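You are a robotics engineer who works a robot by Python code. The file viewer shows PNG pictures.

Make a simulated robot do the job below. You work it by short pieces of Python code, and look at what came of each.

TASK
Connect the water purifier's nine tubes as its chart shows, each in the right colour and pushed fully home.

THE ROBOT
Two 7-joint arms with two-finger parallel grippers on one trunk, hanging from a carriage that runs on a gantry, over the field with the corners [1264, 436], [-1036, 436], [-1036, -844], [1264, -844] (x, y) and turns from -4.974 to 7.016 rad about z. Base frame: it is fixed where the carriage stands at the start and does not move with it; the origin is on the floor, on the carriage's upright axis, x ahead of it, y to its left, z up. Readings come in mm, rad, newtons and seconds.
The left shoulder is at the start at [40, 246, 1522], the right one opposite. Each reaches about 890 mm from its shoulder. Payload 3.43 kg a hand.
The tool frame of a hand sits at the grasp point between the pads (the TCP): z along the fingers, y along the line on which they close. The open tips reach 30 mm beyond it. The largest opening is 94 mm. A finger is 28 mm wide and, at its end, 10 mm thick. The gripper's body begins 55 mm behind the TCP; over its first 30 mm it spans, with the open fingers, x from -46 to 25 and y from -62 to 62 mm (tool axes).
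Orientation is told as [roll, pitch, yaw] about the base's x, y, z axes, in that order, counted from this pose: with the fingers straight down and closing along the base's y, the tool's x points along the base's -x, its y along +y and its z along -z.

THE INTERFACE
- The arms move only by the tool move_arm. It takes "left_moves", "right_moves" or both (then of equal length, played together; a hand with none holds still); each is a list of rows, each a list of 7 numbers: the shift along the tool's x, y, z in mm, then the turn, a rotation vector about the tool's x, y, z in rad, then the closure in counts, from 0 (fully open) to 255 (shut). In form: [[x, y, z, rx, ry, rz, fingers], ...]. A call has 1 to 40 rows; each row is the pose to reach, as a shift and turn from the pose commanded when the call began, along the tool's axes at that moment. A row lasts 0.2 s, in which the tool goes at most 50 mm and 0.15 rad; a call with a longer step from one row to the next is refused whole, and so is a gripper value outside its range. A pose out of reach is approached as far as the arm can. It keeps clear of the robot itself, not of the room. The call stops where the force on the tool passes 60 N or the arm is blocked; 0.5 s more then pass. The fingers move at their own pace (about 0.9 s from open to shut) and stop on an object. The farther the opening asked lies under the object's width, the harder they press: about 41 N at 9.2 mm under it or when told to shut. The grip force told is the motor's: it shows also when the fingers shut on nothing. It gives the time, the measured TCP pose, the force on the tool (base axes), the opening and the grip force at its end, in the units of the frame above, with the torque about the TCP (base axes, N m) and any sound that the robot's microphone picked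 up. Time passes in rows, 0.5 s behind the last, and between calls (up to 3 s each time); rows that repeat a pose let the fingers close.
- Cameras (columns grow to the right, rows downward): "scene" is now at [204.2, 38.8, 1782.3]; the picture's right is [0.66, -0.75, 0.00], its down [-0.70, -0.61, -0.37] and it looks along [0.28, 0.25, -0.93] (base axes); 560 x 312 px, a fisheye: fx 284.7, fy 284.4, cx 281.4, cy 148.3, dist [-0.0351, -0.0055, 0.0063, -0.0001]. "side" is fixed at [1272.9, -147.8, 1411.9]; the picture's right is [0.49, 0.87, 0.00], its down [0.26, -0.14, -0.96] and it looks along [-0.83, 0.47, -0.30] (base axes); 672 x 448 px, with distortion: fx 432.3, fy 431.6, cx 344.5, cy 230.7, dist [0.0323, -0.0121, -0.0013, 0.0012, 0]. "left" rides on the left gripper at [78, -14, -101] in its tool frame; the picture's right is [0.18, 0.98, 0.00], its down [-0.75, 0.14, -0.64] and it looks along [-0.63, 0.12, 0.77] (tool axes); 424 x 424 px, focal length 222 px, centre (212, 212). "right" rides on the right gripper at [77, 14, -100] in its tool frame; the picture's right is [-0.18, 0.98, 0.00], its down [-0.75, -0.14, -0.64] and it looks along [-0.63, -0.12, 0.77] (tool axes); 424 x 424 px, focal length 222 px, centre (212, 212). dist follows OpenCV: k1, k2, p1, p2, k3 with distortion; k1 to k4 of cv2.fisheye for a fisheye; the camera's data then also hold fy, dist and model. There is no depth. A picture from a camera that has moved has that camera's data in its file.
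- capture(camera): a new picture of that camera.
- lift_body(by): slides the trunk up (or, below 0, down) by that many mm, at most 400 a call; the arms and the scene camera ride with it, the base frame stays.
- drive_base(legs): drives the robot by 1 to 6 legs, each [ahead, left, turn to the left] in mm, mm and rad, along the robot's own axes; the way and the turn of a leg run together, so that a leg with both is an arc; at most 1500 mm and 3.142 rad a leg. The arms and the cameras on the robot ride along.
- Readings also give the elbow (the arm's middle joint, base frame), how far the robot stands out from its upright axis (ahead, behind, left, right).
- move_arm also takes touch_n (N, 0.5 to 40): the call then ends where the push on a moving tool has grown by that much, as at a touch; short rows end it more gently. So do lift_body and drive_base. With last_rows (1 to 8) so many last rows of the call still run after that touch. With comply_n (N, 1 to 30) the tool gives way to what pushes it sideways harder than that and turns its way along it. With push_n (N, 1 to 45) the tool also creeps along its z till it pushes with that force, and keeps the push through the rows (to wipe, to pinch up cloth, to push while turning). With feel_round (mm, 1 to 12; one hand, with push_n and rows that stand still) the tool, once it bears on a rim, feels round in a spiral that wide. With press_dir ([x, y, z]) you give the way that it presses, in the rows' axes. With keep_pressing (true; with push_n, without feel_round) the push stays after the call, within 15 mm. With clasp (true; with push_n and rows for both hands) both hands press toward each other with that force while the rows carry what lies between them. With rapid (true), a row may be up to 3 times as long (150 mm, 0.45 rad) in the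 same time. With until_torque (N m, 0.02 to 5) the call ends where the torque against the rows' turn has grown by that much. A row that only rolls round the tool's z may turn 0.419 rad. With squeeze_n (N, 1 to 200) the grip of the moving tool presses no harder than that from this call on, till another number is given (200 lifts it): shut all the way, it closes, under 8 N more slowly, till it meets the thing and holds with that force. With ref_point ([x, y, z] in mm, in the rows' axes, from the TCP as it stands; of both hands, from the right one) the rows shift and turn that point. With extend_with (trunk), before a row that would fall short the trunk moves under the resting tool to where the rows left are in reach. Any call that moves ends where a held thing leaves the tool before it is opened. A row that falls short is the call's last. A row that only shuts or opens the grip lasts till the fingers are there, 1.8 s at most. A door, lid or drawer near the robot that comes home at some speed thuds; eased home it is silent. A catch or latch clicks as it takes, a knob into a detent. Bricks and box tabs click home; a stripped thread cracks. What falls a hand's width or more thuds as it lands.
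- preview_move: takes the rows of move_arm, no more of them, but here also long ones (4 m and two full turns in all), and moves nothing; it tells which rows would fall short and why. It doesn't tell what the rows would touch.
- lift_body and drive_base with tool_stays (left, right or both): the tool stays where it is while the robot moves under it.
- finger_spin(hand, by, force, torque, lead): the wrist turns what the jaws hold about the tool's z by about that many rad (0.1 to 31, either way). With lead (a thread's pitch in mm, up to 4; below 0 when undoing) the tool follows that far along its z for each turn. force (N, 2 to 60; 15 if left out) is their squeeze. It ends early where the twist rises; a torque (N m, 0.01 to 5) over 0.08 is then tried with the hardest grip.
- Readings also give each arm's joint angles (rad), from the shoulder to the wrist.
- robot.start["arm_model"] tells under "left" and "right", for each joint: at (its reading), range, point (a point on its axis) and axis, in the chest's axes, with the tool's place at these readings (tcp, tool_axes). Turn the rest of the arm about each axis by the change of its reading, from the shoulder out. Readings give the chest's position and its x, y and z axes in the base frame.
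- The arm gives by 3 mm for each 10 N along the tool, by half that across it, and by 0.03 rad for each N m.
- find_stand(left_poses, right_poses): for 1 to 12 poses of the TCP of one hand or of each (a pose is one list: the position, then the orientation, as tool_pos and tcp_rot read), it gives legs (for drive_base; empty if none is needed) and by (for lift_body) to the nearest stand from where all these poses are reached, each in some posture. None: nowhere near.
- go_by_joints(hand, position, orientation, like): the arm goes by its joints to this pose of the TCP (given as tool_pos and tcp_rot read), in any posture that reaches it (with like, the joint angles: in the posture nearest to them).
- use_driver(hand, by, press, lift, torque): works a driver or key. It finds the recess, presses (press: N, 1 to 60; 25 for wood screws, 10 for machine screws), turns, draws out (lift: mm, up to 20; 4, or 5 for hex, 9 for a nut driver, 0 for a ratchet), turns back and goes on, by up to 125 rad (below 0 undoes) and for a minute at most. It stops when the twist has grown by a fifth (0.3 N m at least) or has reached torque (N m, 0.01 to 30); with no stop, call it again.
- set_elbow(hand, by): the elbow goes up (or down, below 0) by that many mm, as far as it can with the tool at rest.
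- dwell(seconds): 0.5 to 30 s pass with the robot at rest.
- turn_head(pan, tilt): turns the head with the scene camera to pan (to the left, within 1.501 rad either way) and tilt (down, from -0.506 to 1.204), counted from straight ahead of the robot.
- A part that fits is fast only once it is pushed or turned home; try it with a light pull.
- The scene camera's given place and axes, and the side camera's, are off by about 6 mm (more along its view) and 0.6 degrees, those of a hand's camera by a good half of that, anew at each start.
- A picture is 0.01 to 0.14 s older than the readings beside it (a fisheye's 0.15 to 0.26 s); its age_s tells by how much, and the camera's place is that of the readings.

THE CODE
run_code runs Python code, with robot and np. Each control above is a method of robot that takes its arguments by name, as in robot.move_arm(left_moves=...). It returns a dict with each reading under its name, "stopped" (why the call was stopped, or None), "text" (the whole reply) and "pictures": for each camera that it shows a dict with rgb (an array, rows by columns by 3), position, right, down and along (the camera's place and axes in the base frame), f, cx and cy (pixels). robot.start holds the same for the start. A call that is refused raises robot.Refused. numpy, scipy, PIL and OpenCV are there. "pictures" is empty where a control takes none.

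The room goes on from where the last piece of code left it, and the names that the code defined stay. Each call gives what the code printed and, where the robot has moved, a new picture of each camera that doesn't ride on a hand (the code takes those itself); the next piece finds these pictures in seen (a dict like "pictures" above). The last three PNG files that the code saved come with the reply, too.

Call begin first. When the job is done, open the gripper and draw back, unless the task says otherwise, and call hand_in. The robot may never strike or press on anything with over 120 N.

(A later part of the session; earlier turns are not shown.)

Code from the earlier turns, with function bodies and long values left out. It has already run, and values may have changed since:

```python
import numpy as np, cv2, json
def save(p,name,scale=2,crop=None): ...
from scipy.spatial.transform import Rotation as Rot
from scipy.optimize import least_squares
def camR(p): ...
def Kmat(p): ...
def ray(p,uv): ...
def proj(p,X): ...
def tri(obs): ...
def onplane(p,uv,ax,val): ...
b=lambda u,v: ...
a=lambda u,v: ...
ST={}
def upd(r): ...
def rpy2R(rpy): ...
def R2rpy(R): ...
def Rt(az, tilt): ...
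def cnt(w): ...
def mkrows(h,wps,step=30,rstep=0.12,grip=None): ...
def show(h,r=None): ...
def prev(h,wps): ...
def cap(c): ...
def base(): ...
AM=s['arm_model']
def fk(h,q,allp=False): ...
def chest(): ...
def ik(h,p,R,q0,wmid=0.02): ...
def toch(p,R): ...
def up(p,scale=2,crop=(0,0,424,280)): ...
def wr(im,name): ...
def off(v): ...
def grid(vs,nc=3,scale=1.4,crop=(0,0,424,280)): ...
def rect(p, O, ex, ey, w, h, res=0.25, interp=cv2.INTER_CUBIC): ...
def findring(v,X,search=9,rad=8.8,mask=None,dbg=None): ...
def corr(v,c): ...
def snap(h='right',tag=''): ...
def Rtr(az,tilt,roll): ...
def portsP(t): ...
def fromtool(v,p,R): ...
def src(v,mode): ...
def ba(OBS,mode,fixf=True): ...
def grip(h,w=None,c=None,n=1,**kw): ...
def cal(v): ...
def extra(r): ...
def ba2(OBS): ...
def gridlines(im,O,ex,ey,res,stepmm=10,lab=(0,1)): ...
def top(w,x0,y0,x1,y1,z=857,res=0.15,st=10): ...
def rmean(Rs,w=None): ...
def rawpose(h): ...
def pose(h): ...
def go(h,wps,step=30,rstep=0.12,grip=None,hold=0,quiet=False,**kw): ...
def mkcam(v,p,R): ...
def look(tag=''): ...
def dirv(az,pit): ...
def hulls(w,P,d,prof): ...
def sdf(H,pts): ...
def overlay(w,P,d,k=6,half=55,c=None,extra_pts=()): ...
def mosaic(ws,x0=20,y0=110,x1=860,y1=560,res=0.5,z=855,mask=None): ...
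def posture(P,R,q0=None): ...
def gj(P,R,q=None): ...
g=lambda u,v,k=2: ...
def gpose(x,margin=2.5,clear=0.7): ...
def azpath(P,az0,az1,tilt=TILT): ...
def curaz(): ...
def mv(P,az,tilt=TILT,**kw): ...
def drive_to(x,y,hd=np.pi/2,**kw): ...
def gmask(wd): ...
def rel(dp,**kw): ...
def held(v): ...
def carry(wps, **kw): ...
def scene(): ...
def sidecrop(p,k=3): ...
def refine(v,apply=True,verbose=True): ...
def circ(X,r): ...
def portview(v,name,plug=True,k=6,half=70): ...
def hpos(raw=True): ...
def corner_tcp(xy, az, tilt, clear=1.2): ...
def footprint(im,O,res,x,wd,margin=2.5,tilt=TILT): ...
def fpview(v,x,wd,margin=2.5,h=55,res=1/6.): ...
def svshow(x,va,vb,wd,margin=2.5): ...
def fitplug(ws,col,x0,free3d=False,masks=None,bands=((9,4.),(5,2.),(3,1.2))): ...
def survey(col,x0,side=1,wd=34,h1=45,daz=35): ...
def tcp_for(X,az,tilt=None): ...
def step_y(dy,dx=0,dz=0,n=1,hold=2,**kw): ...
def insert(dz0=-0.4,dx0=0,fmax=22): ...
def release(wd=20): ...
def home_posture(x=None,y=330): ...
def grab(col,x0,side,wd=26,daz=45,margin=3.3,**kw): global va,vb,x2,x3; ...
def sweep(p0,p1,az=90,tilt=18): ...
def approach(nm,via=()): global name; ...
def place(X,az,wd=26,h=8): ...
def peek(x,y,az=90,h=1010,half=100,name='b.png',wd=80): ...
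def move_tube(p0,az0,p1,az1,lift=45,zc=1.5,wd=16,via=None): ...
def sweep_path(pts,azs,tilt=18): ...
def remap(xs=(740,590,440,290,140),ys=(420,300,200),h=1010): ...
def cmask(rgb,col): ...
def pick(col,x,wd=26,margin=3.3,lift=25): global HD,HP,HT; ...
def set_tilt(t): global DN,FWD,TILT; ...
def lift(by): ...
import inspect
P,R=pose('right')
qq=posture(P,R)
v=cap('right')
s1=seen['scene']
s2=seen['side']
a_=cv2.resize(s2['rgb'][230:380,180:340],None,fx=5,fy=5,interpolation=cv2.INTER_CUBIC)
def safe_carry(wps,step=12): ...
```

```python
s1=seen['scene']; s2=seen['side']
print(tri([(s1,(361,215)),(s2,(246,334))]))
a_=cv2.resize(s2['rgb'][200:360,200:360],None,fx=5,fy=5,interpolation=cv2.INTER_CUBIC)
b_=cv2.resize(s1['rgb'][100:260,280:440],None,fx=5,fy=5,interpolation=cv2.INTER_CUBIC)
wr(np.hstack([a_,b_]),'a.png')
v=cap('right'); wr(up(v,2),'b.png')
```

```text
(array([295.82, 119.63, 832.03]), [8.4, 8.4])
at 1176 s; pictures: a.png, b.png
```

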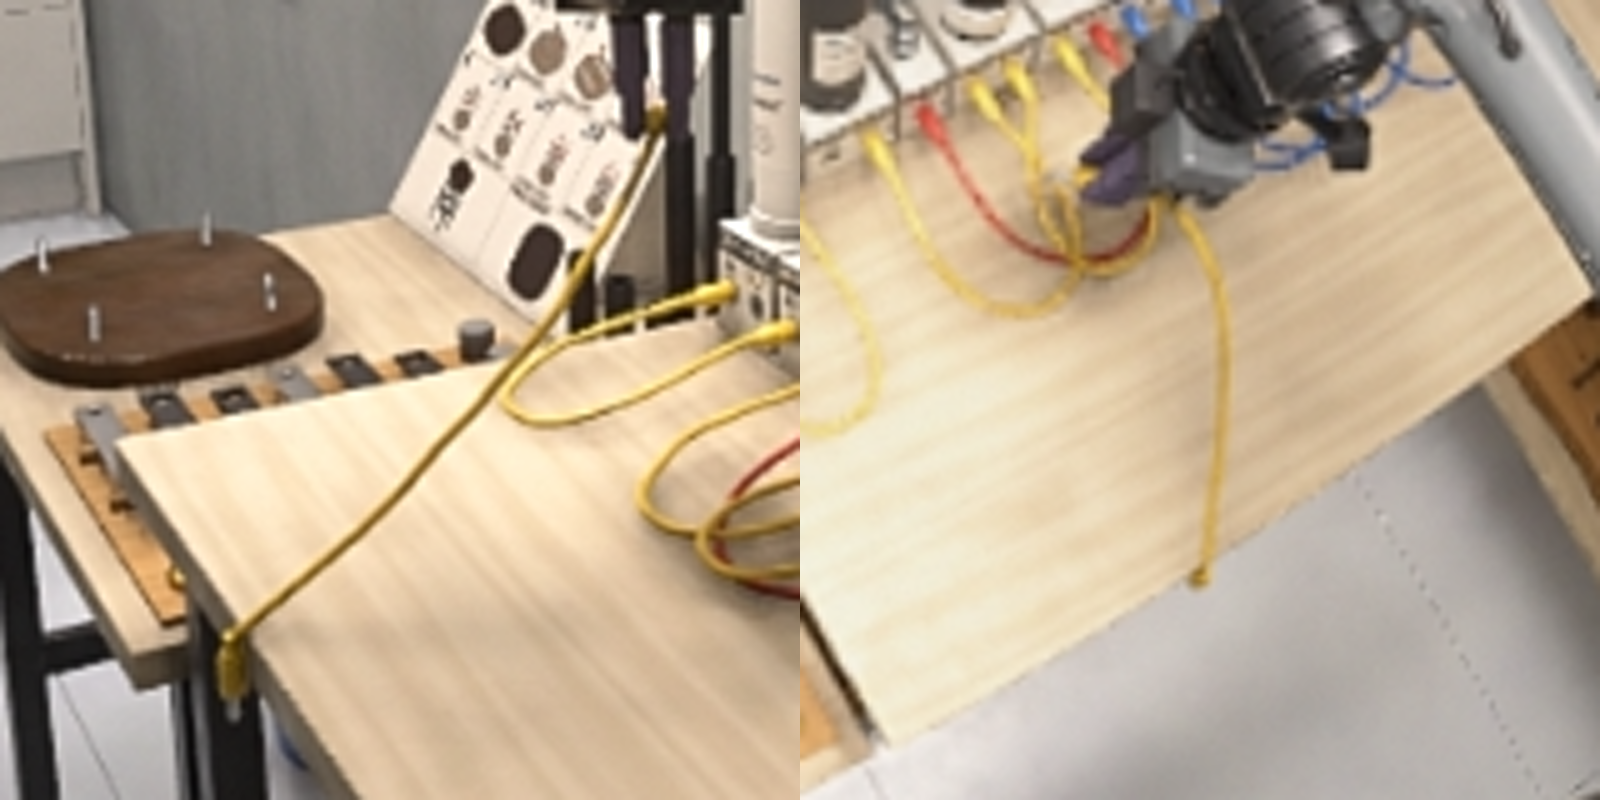

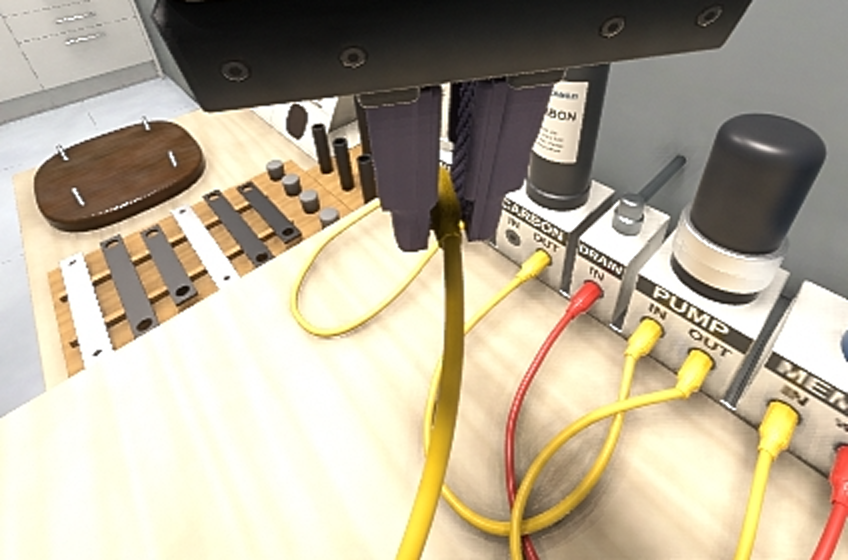

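```python
safe_carry([(np.array([285,365,1125.]),148),(np.array([285,365,1165.]),148)],step=8)
robot.dwell(seconds=1.5)
```

```text
right pos [ 307.06  351.12 1151.82] az 148.0 tilt 18.0 roll 0.0 F [0.4, -0.5, -0.5] w 12.0 gf 41.1 q [0.068, 0.817, -0.093, 1.689, -1.429, -0.508, 0.639] stop None
right pos [ 306.86  351.48 1191.46] az 147.9 tilt 18.0 roll 0.0 F [0.0, -0.4, -0.1] w 12.0 gf 40.8 q [0.129, 0.974, -0.204, 1.798, -1.405, -0.379, 0.798] stop None
at 1182 s; pictures: scene, side
```

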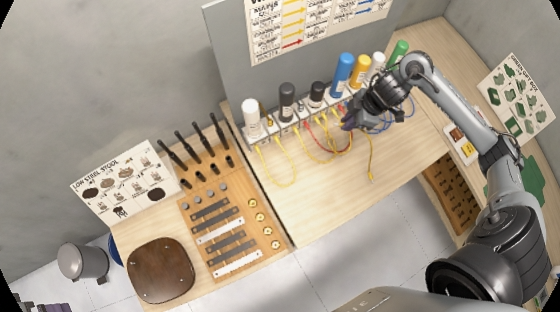

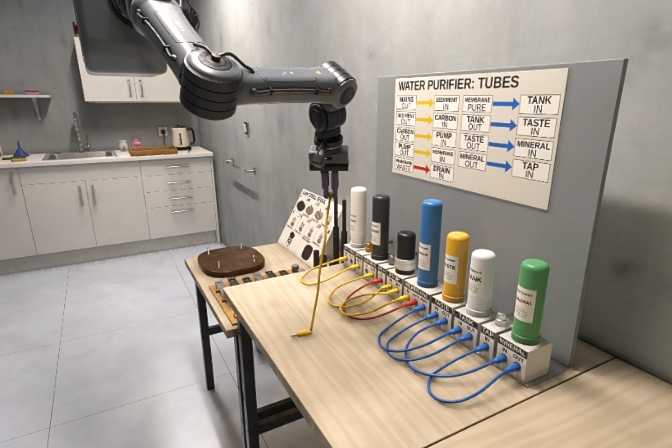

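```python
ok=safe_carry([(np.array([235,380,1110.]),148),(np.array([195,395,1050.]),146)],step=12)
lift(-90)
if ok: ok=safe_carry([(np.array([150,415,945.]),142)],step=12)
print(ST['right_elbow'], ST['right_joint angles'], ST['chest position'])
```

```text
right pos [ 257.14  365.76 1136.74] az 147.9 tilt 18.0 roll 0.0 F [-0.3, 0.4, -0.6] w 12.0 gf 40.9 q [0.237, 0.895, -0.459, 1.707, -1.239, -0.456, 0.77] stop None
right pos [ 216.85  380.87 1076.42] az 146.2 tilt 18.1 roll -0.1 F [-0.1, 0.8, -0.6] w 12.0 gf 41.8 q [0.262, 0.75, -0.557, 1.545, -1.089, -0.546, 0.651] stop None
right pos [217.  380.2 987. ] az 146.4 tilt 18.2 roll -0.2 F [-0.6, -0.2, 0.4] w 12.0 gf 40.8 q [0.262, 0.749, -0.553, 1.545, -1.094, -0.546, 0.653] stop None
[-680.0, 101.0]
right pos [170.13 399.43 971.94] az 142.0 tilt 17.9 roll 0.0 F [-0.1, -0.7, 0.1] w 12.0 gf 40.7 q [0.312, 0.625, -0.604, 1.473, -1.045, -0.651, 0.702] stop None
[368.5, 92.1, 1263.1] [0.312, 0.625, -0.604, 1.473, -1.045, -0.651, 0.702] [-59.3, -59.0, 1526.8]
at 1189 s; pictures: scene, side
```

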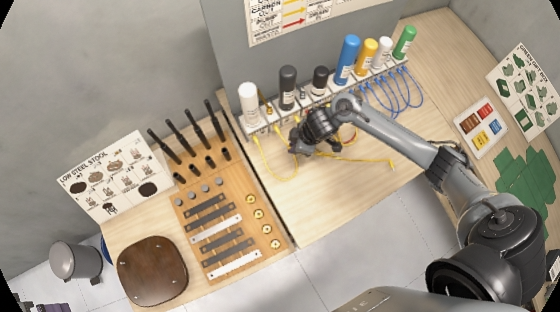

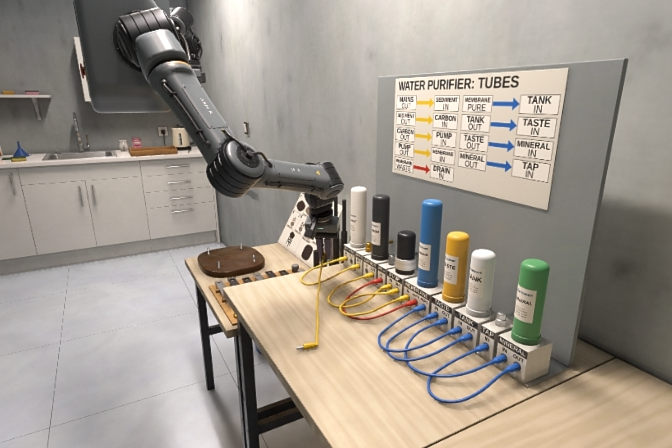

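```python
drive_to(-70,30,tool_stays='right')
print(ST['right_elbow'], ST['right_joint angles'])
ok=safe_carry([(np.array([135,445,925.]),125),(np.array([120,468,915.]),108),(np.array([115,480,908.]),90)],step=10)
if ok: approach('SED_OUT')
```

```text
base [-73.1   30.2    1.57] None
[405.0, 114.0, 1278.6] [0.068, 0.775, -0.576, 1.761, -0.953, -0.665, 0.763]
right pos [149.6  423.71 950.9 ] az 124.9 tilt 17.9 roll 0.0 F [0.2, 0.7, -0.2] w 12.0 gf 41.3 q [0.065, 0.653, -0.574, 1.682, -0.815, -0.801, 0.888] stop None
right pos [128.08 443.61 941.58] az 107.9 tilt 18.0 roll -0.1 F [-1.0, -0.2, -0.4] w 12.0 gf 40.5 q [0.065, 0.539, -0.574, 1.635, -0.665, -0.951, 1.009] stop None
right pos [114.88 453.85 934.74] az 90.0 tilt 18.0 roll 0.0 F [0.8, 0.4, -0.4] w 12.0 gf 41.4 q [0.059, 0.452, -0.597, 1.6, -0.456, -1.084, 1.119] stop None
right pos [114.94 477.78 913.06] az 90.0 tilt 18.0 roll 0.0 F [-0.1, 0.0, 0.4] w 12.0 gf 41.0 q [0.131, 0.415, -0.63, 1.459, -0.415, -1.019, 1.073] stop None
rings [('CAR_IN', [0.0, -0.3])] shift [0.05 0.1  0.19]
plug-port [  0.3  -23.03   0.32] [-0.  1.  0.]
at 1198 s; pictures: scene, side, b.png
```

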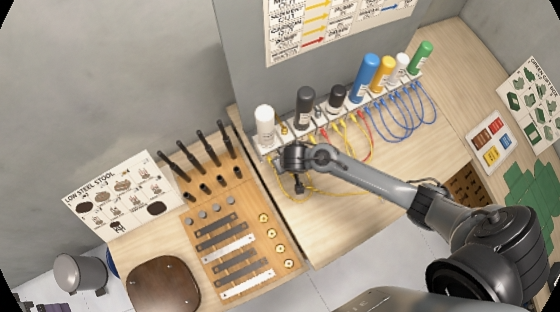

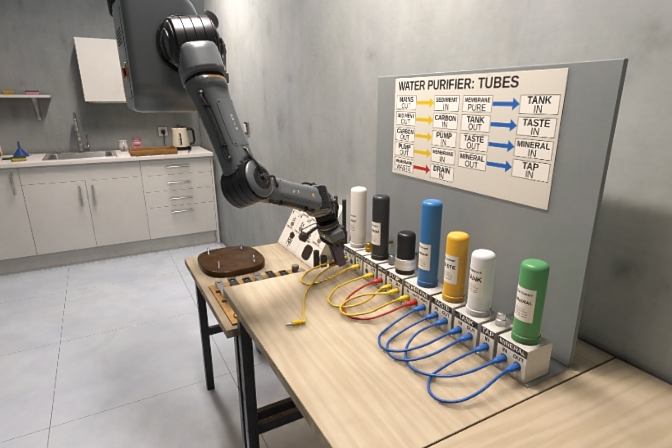

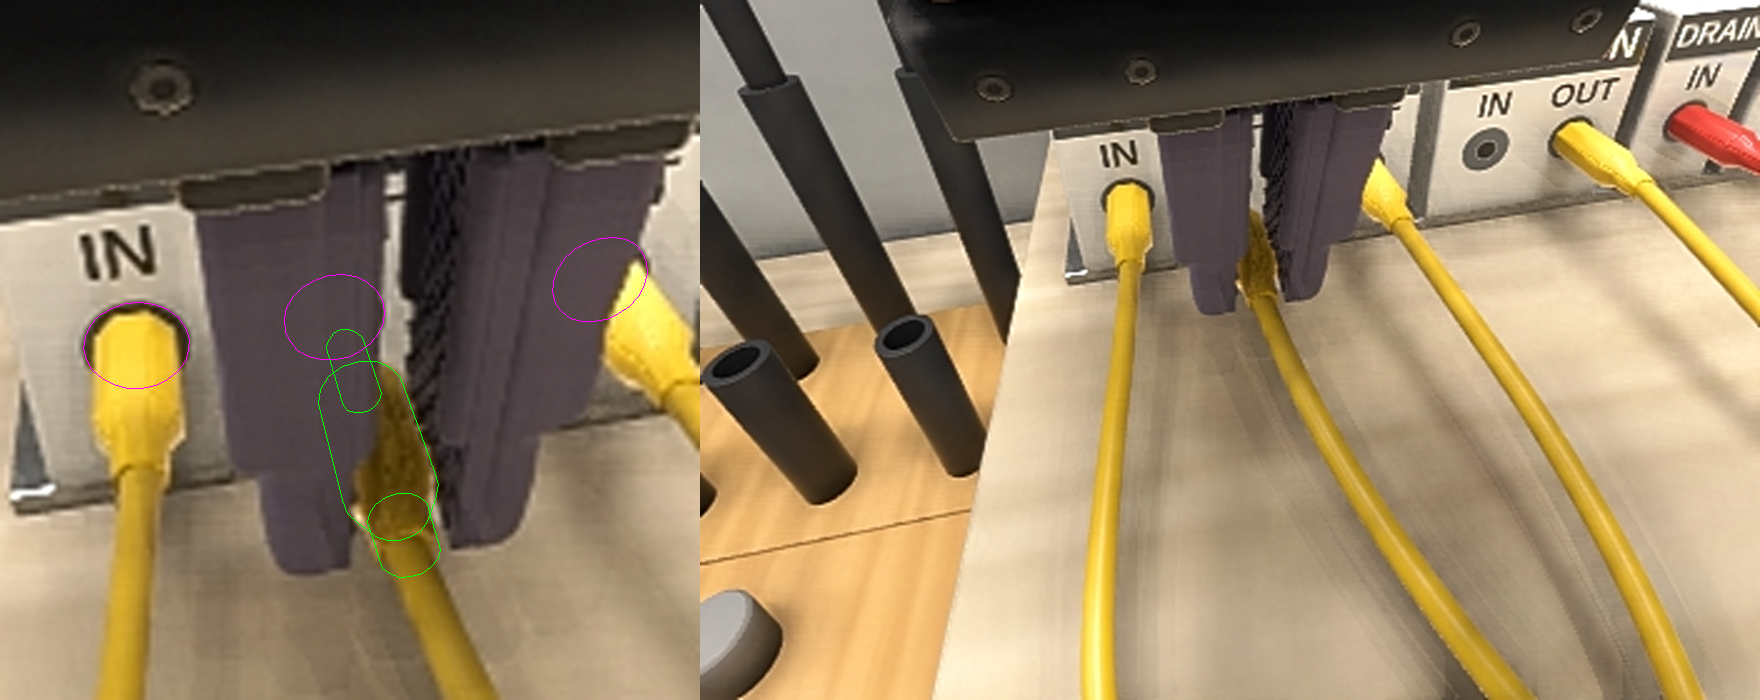

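```python
ok=insert(-0.3)
print(ok)
if ok: release(18)
print(ST['right_elbow'], ST['right_joint angles'])
```

```text
rel [ -0.5 -18.2   0.7] F [0.7, 0.4, -1.1] Tx 0.01 w 12.0
  rel [  0.5 -15.    0.2] F [0.4, 0.3, -1.1] Tx -0.04 w 12.0
  rel [  0.7 -13.   -1.4] F [1.4, -1.8, -2.1] Tx -0.11 w 12.0
  rel [  0.1 -12.3  -1.3] F [0.7, -4.0, -1.7] Tx -0.17 w 12.0
  rel [ 1.1 -7.7 -1.1] F [1.9, -3.0, -0.6] Tx -0.08 w 12.0
  rel [-0.6 -7.  -0.7] F [1.6, -5.4, 1.0] Tx -0.05 w 12.0
  rel [-0.2 -5.6 -2. ] F [0.5, -8.1, 2.6] Tx -0.06 w 12.0
  rel [-0.1 -4.3 -0.7] F [1.8, -10.7, 3.9] Tx -0.1 w 12.0
  rel [ 0.4 -1.4 -0.7] F [0.5, -9.4, 2.3] Tx -0.15 w 12.0 heard: snap
  rel [ 0.6  0.2 -0.7] F [0.6, -10.4, 2.8] Tx -0.12 w 12.0
  rel [ 0.6  0.3 -0.7] F [0.9, -16.3, 6.2] Tx -0.14 w 12.0
  rel [ 0.7  0.3 -0.7] F [0.7, 0.0, -0.6] Tx -0.12 w 12.0
  rel [ 0.7  0.3 -0.6] F [-0.1, 3.7, -3.2] Tx -0.03 w 12.0
  rel [ 0.6  0.3 -0.6] F [-0.2, -0.8, 0.4] Tx 0.04 w 12.0
SNAP; depth 0.3; pull 3.7 N moved -0.0
True
width 18.0 gf 0.0
[293.1, 127.8, 1212.6] [0.087, 0.4, -0.485, 1.621, -0.606, -1.157, 1.145]
at 1211 s; pictures: scene, side
```

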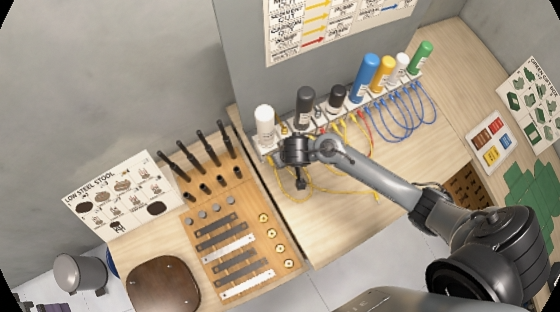

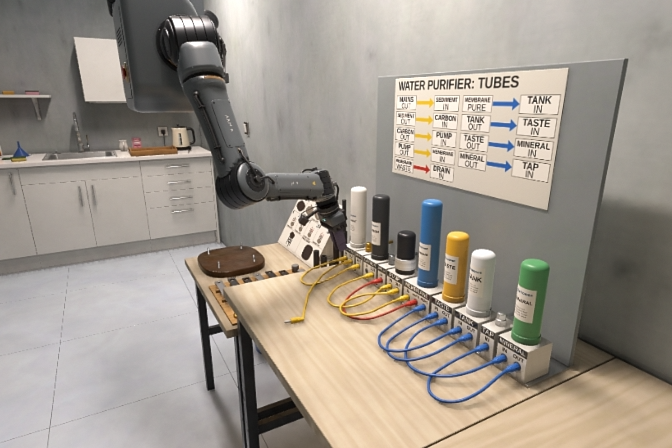

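```python
mv([140,400,1000],90)
mv([260,330,1020],90)
drive_to(40,-100,tool_stays='right')
peek(330,240,90,h=1040,half=100)
print(ST['right_elbow'], ST['right_joint angles'])
```

```text
right pos [ 139.92  399.76 1000.  ] az 90.0 tilt 18.1 roll -0.0 F [0.1, -0.2, 0.1] w 18.0 gf 0.0 q [-0.166, 0.475, -0.34, 1.936, -0.724, -1.225, 1.23] stop None
right pos [ 259.88  330.08 1019.  ] az 90.0 tilt 17.9 roll 0.1 F [-1.3, 0.8, -0.2] w 18.0 gf 0.1 q [-0.508, 0.649, 0.044, 2.096, -0.92, -0.97, 1.306] stop None
base [  46.1  -100.6     1.57] None
width 79.5 gf 0.0
[268.6, -118.2, 1193.1] [-0.255, -0.084, 0.188, 2.025, -0.14, -1.709, -0.066]
at 1221 s; pictures: scene, side, b.png
```

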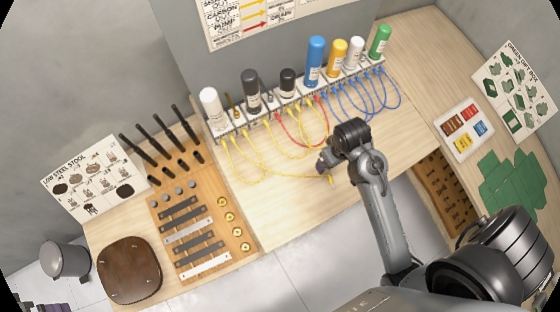

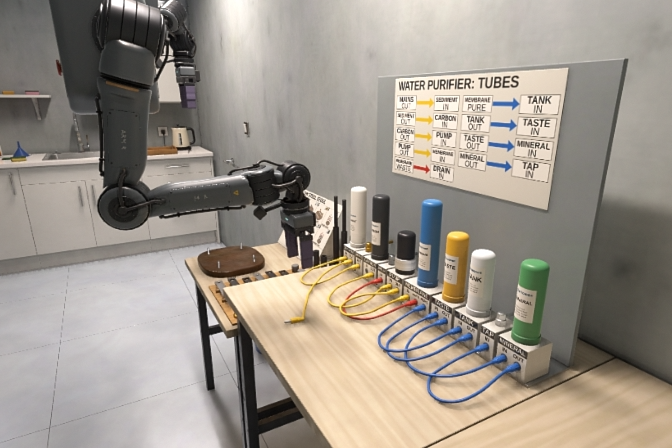

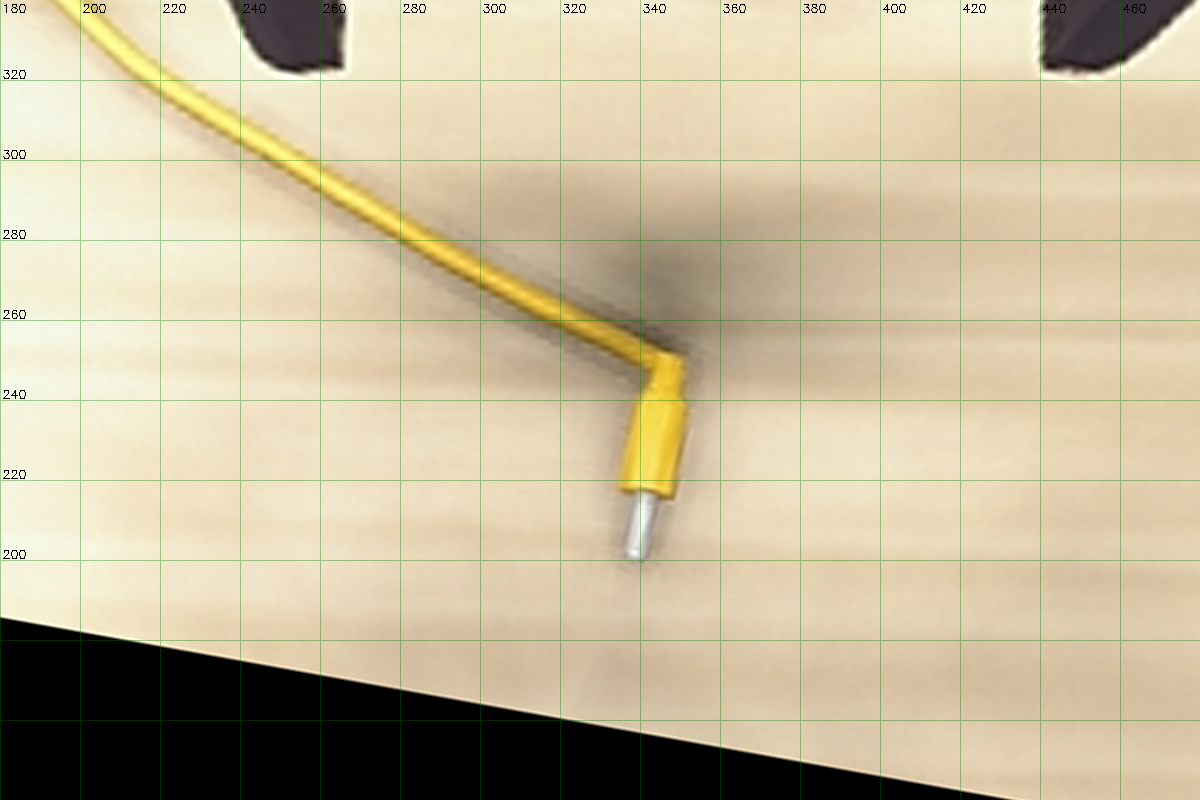

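```python
grip('right',20)
P,R=pose('right'); qq=posture(P,R,np.array([-0.1,0.45,-0.3,1.9,-0.6,-1.2,1.0]))
q0=np.array(ST['right_joint angles']); C=chest()
for t in np.linspace(0,1,6):
    o=fk('right',q0*(1-t)+qq*t); print(round(t,1),C[0]+C[1]@o[0])
import dis
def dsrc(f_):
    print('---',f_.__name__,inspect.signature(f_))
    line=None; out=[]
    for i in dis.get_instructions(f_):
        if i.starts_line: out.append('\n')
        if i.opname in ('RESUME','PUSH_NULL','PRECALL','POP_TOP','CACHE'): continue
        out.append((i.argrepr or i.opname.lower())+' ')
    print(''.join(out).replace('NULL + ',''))
for f_ in (sweep,sweep_path,survey,grab): dsrc(f_)
```

```text
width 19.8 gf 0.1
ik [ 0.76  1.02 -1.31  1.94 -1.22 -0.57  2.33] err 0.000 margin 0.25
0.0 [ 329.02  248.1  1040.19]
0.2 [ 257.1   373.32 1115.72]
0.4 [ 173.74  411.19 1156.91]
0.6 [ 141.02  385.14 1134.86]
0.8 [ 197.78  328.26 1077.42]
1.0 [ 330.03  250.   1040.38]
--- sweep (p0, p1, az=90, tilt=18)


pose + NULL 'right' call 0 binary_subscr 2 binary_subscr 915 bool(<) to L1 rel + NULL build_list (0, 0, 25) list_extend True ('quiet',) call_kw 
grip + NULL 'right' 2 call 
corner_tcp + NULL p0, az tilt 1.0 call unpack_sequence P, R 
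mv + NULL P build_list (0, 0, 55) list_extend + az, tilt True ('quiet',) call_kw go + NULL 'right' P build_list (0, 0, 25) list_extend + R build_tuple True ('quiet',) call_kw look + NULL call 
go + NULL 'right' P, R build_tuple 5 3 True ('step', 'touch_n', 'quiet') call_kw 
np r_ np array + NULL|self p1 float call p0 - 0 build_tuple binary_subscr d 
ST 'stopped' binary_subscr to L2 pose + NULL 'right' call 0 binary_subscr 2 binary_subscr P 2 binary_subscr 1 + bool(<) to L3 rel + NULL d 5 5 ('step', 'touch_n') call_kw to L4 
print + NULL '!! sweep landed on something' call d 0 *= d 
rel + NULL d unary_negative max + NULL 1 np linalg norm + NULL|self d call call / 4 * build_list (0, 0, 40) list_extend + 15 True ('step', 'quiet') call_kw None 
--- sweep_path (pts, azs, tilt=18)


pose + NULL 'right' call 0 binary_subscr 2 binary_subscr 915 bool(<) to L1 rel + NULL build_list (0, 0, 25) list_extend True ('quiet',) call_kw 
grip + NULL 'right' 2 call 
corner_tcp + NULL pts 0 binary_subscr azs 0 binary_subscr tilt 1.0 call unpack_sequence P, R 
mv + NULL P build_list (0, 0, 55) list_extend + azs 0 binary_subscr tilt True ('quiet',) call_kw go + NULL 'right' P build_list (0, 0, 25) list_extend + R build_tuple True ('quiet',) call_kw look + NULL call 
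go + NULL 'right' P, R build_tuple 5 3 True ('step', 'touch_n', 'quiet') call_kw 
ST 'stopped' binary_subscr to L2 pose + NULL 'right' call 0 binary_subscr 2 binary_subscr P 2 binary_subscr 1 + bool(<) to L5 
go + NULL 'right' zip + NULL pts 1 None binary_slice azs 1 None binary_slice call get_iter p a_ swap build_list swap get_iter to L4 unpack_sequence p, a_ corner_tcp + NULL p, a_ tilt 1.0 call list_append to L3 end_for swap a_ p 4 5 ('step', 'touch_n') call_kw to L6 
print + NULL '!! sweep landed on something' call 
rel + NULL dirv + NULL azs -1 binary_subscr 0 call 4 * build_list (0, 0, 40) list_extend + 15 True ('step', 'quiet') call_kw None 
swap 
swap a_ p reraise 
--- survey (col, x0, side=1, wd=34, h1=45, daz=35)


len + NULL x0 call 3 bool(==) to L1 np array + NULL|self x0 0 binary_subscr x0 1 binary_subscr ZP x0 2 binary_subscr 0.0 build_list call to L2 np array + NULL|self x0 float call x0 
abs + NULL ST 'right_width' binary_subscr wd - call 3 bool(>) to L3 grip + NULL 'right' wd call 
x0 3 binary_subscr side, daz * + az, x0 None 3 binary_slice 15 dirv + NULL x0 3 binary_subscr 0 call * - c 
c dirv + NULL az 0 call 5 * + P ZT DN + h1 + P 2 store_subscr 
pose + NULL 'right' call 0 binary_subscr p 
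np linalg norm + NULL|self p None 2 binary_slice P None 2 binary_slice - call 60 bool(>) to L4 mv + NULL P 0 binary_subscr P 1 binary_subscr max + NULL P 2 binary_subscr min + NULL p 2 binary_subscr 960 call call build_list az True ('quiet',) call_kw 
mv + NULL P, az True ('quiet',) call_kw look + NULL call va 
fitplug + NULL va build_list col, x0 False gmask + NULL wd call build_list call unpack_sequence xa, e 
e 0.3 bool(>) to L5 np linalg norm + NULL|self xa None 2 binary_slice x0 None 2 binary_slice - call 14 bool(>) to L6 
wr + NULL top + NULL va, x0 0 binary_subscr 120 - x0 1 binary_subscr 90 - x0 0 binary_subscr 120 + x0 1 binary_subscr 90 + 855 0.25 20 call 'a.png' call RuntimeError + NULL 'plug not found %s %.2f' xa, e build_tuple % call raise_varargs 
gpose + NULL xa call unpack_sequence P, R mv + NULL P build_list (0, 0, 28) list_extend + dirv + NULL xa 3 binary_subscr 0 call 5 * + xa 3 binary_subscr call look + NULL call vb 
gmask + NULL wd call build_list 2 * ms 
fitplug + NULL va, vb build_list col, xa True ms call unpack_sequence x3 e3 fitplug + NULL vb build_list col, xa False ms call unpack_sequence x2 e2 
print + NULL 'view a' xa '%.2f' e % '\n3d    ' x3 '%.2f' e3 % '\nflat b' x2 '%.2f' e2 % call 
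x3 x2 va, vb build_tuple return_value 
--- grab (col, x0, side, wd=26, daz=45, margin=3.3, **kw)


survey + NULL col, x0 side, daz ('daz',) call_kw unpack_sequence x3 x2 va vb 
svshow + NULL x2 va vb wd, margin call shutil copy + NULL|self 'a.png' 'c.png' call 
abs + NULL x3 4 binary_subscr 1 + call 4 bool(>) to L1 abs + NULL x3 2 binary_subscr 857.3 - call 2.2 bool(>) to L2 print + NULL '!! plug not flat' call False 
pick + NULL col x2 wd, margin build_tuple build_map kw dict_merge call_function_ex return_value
at 1222 s; pictures: scene, side
```

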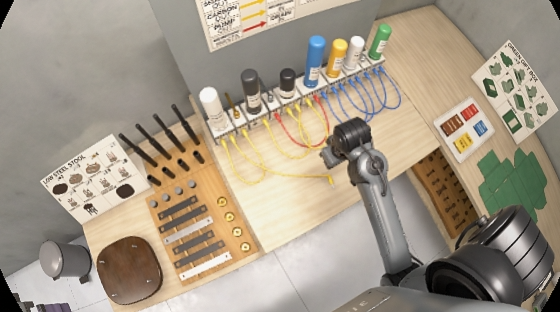

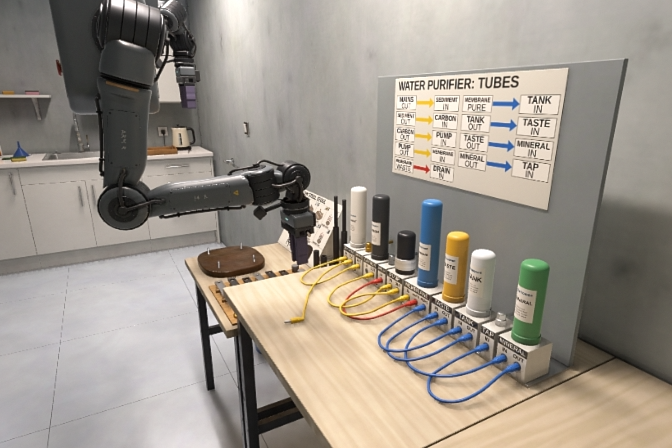

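```python
def ik_q2(P,R,q2,q0):
    p_,R_=toch(P,R)
    rg=np.array(AM['right']['range']); idx=[0,2,3,4,5,6]
    def res(z):
        q=np.insert(z,1,q2); o=fk('right',q)
        return np.r_[(o[0]-p_)/100, Rot.from_matrix(R_.T@o[1]).as_rotvec()]
    s=least_squares(res,np.clip(q0[idx],rg[idx,0]+.06,rg[idx,1]-.06),bounds=(rg[idx,0]+.05,rg[idx,1]-.05))
    return np.insert(s.x,1,q2), np.linalg.norm(s.fun)
def elbow_out(q2=0.35,maxdev=60,do=True):
    P,R=pose('right'); q0=np.array(ST['right_joint angles']); q=q0.copy()
    for t in np.linspace(0,1,6)[1:]:
        q,e=ik_q2(P,R,q0[1]+(q2-q0[1])*t,q)
    C=chest(); pts=np.array([C[0]+C[1]@fk('right',q0*(1-t)+q*t)[0] for t in np.linspace(0,1,9)])
    dev=np.linalg.norm(pts-P,axis=1).max()
    print('q',q,'err %.4f dev %.0f'%(e,dev),'ymax %.0f zmin %.0f'%(pts[:,1].max(),pts[:,2].min()))
    if do and e<0.01 and dev<maxdev: gj(P,R,q); print(ST['right_elbow']); return True
    return False
elbow_out(0.35,80)
```

```text
q [-0.11  0.35 -0.38  1.93  1.32 -1.84 -0.86] err 0.0000 dev 19 ymax 266 zmin 1040
Traceback (most recent call last):
  File "code104", line 18, in <module>
    elbow_out(0.35,80)
    ~~~~~~~~~^^^^^^^^^
  File "code104", line 16, in elbow_out
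    if do and e<0.01 and dev<maxdev: gj(P,R,q); print(ST['right_elbow']); return True
                                     ~~^^^^^^^
  File "code18", line 10, in gj
    r=upd(robot.go_by_joints(hand='right',position=list(map(float,P)),orientation=R2rpy(R).tolist(),like=list(map(float,q))));EST['right']=rawpose('right');NW['right']=1;show('right');extra(r);return r
          ~~~~~~~~~~~~~~~~~~^^^^^^^^^^^^^^^^^^^^^^^^^^^^^^^^^^^^^^^^^^^^^^^^^^^^^^^^^^^^^^^^^^^^^^^^^^^^^^^^^^^^^^^^^^^^^^^^
Refused: it found no way there; nothing moved
at 1222 s; pictures: scene, side
```

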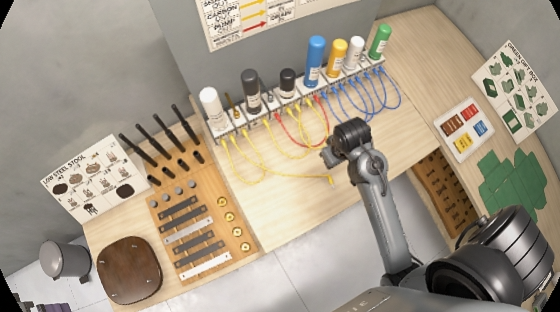

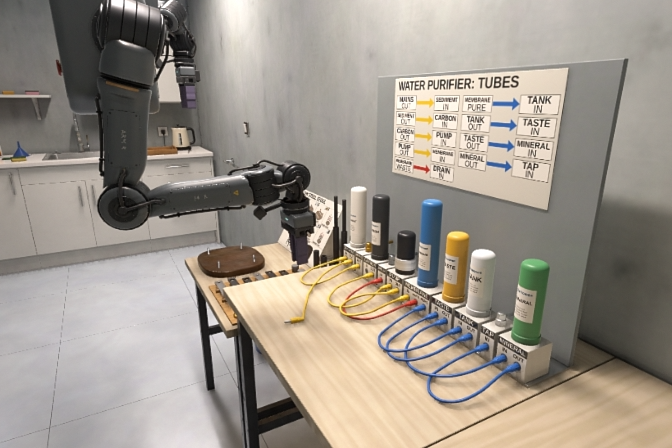

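```python
for i in range(5):
    rel([4,6,-16],quiet=True)
    q=ST['right_joint angles']; print(pose('right')[0], q, ST['right_elbow'])
    if q[1]<-0.11: print('stop'); break
elbow_out(0.35,80,do=False)
```

```text
[ 333.55  255.93 1024.47] [-0.237, -0.077, 0.194, 1.967, -0.14, -1.669, -0.068] [271.5, -113.3, 1192.1]
[ 337.85  262.2  1008.28] [-0.216, -0.066, 0.201, 1.901, -0.138, -1.623, -0.073] [274.7, -104.1, 1189.6]
[342.55 267.96 992.01] [-0.199, -0.059, 0.208, 1.841, -0.138, -1.583, -0.077] [276.5, -98.4, 1190.6]
[346.61 273.85 976.25] [-0.18, -0.051, 0.215, 1.778, -0.138, -1.539, -0.08] [277.7, -93.1, 1188.8]
  !! off target by [ 0.99  1.95 -2.75]
[351.6 281.8 957.5] [-0.155, -0.038, 0.216, 1.71, -0.136, -1.496, -0.082] [282.0, -84.5, 1189.4]
q [ 0.    0.35  0.02  1.54 -1.35 -1.21  1.34] err 0.0000 dev 38 ymax 317 zmin 957
at 1225 s; pictures: scene, side
```

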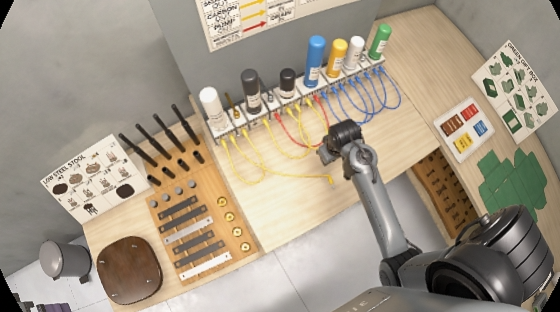

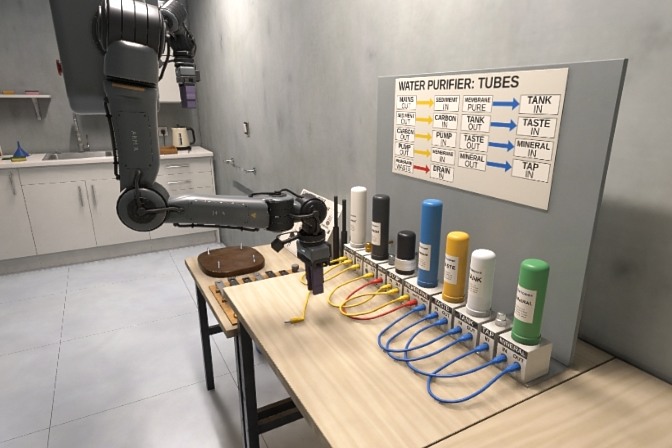

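```python
mv([352,290,965],90,tilt=18)
try: elbow_out(0.35,80)
except robot.Refused as e: print(e)
```

```text
!! off target by [-0.2 -2.1  2.5]
right pos [351.8 287.9 967.5] az 90.2 tilt 17.6 roll -0.2 F [-0.8, 0.2, -0.6] w 19.8 gf 0.1 q [-0.26, -0.099, 0.267, 1.808, -0.176, -1.229, -0.113] stop None
q [-0.24  0.35  0.02  1.77 -0.71 -1.09  0.82] err 0.0000 dev 20 ymax 306 zmin 967
right pos [352.1 287.6 967.6] az 90.3 tilt 17.5 roll -0.3 F [0.2, 0.7, -0.1] w 19.8 gf 0.1 q [-0.244, 0.347, 0.021, 1.775, -0.716, -1.1, 0.824] stop None
[404.5, -106.8, 1211.9]
at 1228 s; pictures: scene, side
```

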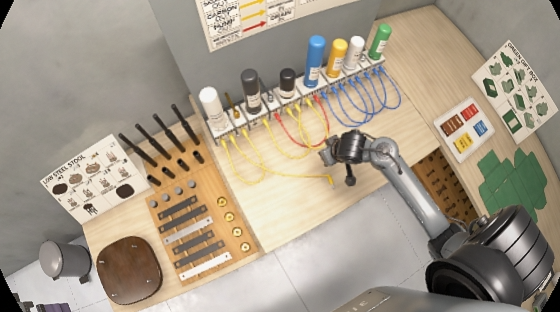

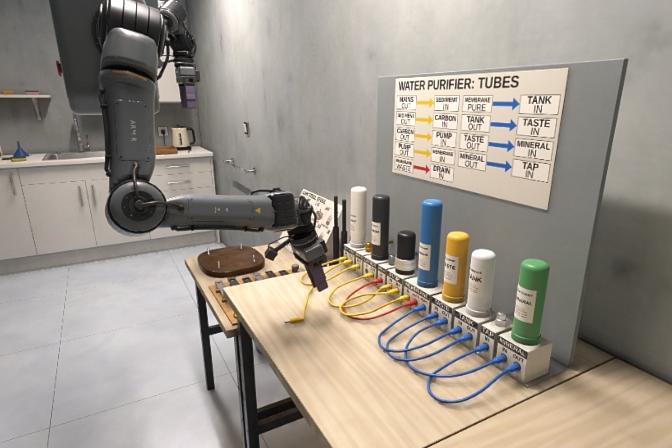

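```python
neck=np.array([347.,251.])
def cpt(th,off,r=44):
    t=np.radians(th); u=np.array([np.cos(t),np.sin(t)]); n=np.array([-u[1],u[0]])
    return neck+r*u-off*n
ths=[-99,-99,-85,-70,-55,-40,-25,-12]
pts=[cpt(th,27 if i==0 else 18) for i,th in enumerate(ths)]
print(np.round(pts))
sweep_path(pts,[th+180 for th in ths])
mv([340,290,985],90)
grip('right',60)
v=look()
wr(top(v,220,150,480,330,856,0.25,20),'b.png')
print(ST['right_elbow'], ST['right_joint angles'])
```

```text
[[313. 212.]
 [322. 210.]
 [333. 206.]
 [345. 203.]
 [357. 205.]
 [369. 209.]
 [379. 216.]
 [386. 224.]]
width 1.4 gf 0.0
right pos [382.56 225.33 883.63] az 168.0 tilt 18.0 roll -0.1 F [-0.1, 0.0, -0.5] w 1.4 gf 0.0 q [-0.003, 0.805, -0.52, 1.389, -0.906, -0.349, 0.007] stop None
right pos [340.28 290.6  985.12] az 90.0 tilt 18.0 roll -0.0 F [0.4, 0.7, 0.1] w 1.4 gf 0.1 q [-0.152, 0.59, -0.208, 1.817, -0.848, -1.019, 1.258] stop None
width 60.1 gf 0.1
[473.9, -72.8, 1242.4] [-0.152, 0.59, -0.208, 1.817, -0.848, -1.019, 1.258]
at 1242 s; pictures: scene, side, b.png
```

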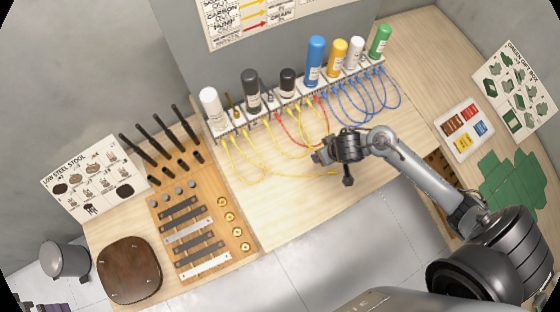

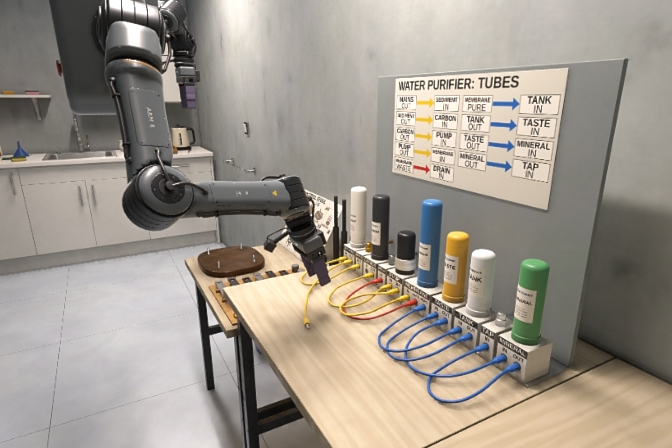

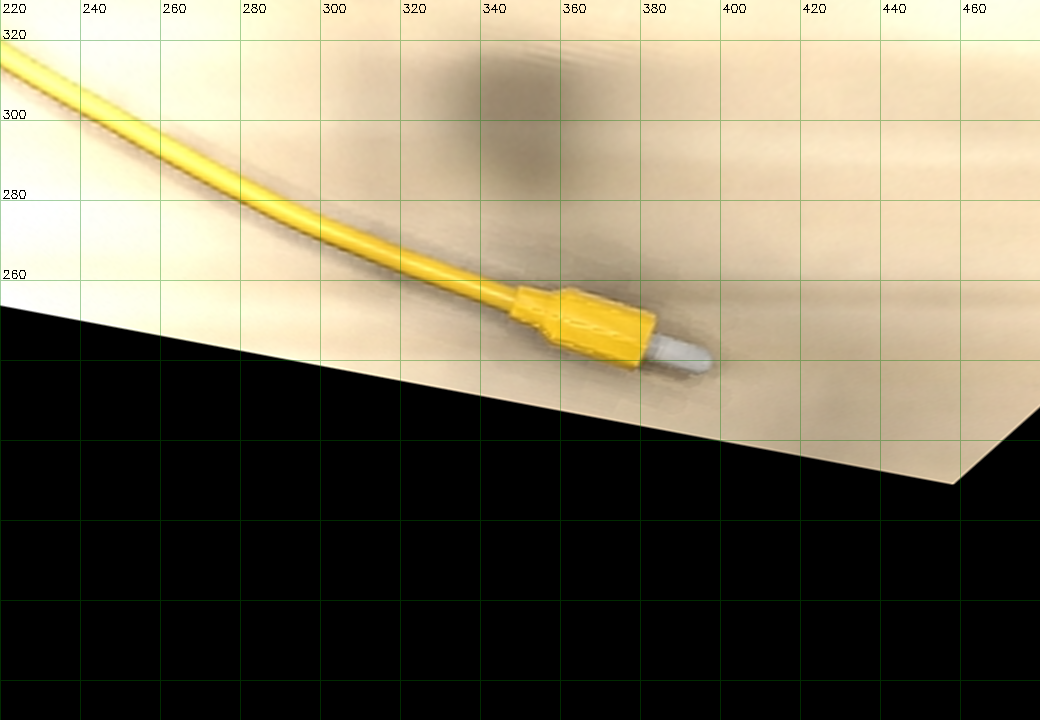

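```python
grip('right',34)
mv([360,265,950],60)
drive_to(-20,-100,tool_stays='right')
print(ST['right_elbow'], ST['right_joint angles'])
mv([365,252,935],33)
print(ST['right_elbow'], ST['right_joint angles'])
if ST['right_joint angles'][1]>0.15:
    r=grab('y',(381,245,-17),1,daz=50); print(r)
    print(ST['right_elbow'], ST['right_joint angles'])
```

```text
width 34.0 gf 0.1
right pos [360.2  265.   950.08] az 59.9 tilt 17.9 roll 0.1 F [-0.3, 0.8, 0.3] w 34.0 gf 0.1 q [-0.248, 0.536, -0.241, 1.787, -0.466, -1.152, 1.417] stop None
base [ -21.4  -103.4     1.57] None
[405.8, -112.1, 1244.8] [-0.284, 0.569, -0.077, 1.731, -0.606, -1.045, 1.419]
right pos [364.84 251.56 934.88] az 32.9 tilt 18.0 roll 0.0 F [-0.2, -0.3, 0.4] w 34.0 gf 0.1 q [-0.291, 0.468, -0.086, 1.705, -0.356, -1.215, 1.595] stop None
[375.1, -116.1, 1230.1] [-0.291, 0.468, -0.086, 1.705, -0.356, -1.215, 1.595]
right pos [361.33 249.08 911.29] az -18.9 tilt 18.0 roll -0.1 F [-0.3, 0.6, 0.4] w 34.0 gf 0.1 q [-0.147, 0.293, -0.098, 1.515, 0.077, -1.482, 1.953] stop None
view a [380.42 242.79 856.6  -18.84  -0.  ] 0.16 
3d     [380.67 243.05 856.31 -19.11   1.97] 0.18 
flat b [379.91 243.64 856.6  -18.53  -0.  ] 0.17
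width 25.8 gf 0.1
low fit [379.99 242.93 856.6  -18.64  -0.  ] 0.18
  >> stopped in row 11 (right hand): the force on the tool changed by as much as was asked; the commanded pose now lies on the row's line, as far along as the tool got
touch z 883.0 (table at 882.9)
last fit [380.47 242.65 856.6  -18.64  -0.  ] 0.21
HP [-16.59  -0.26  33.36] margin 3.4
width 12.3 gf 40.8
right pos [356.34 251.25 907.77] az -18.5 tilt 17.9 roll 0.2 F [0.3, 0.2, -0.4] w 12.3 gf 41.2 q [-0.141, 0.29, -0.113, 1.506, 0.094, -1.466, 1.943] stop None
True
[318.4, -76.3, 1203.3] [-0.141, 0.29, -0.113, 1.506, 0.094, -1.466, 1.943]
at 1257 s; pictures: scene, side, c.png, a.png
```

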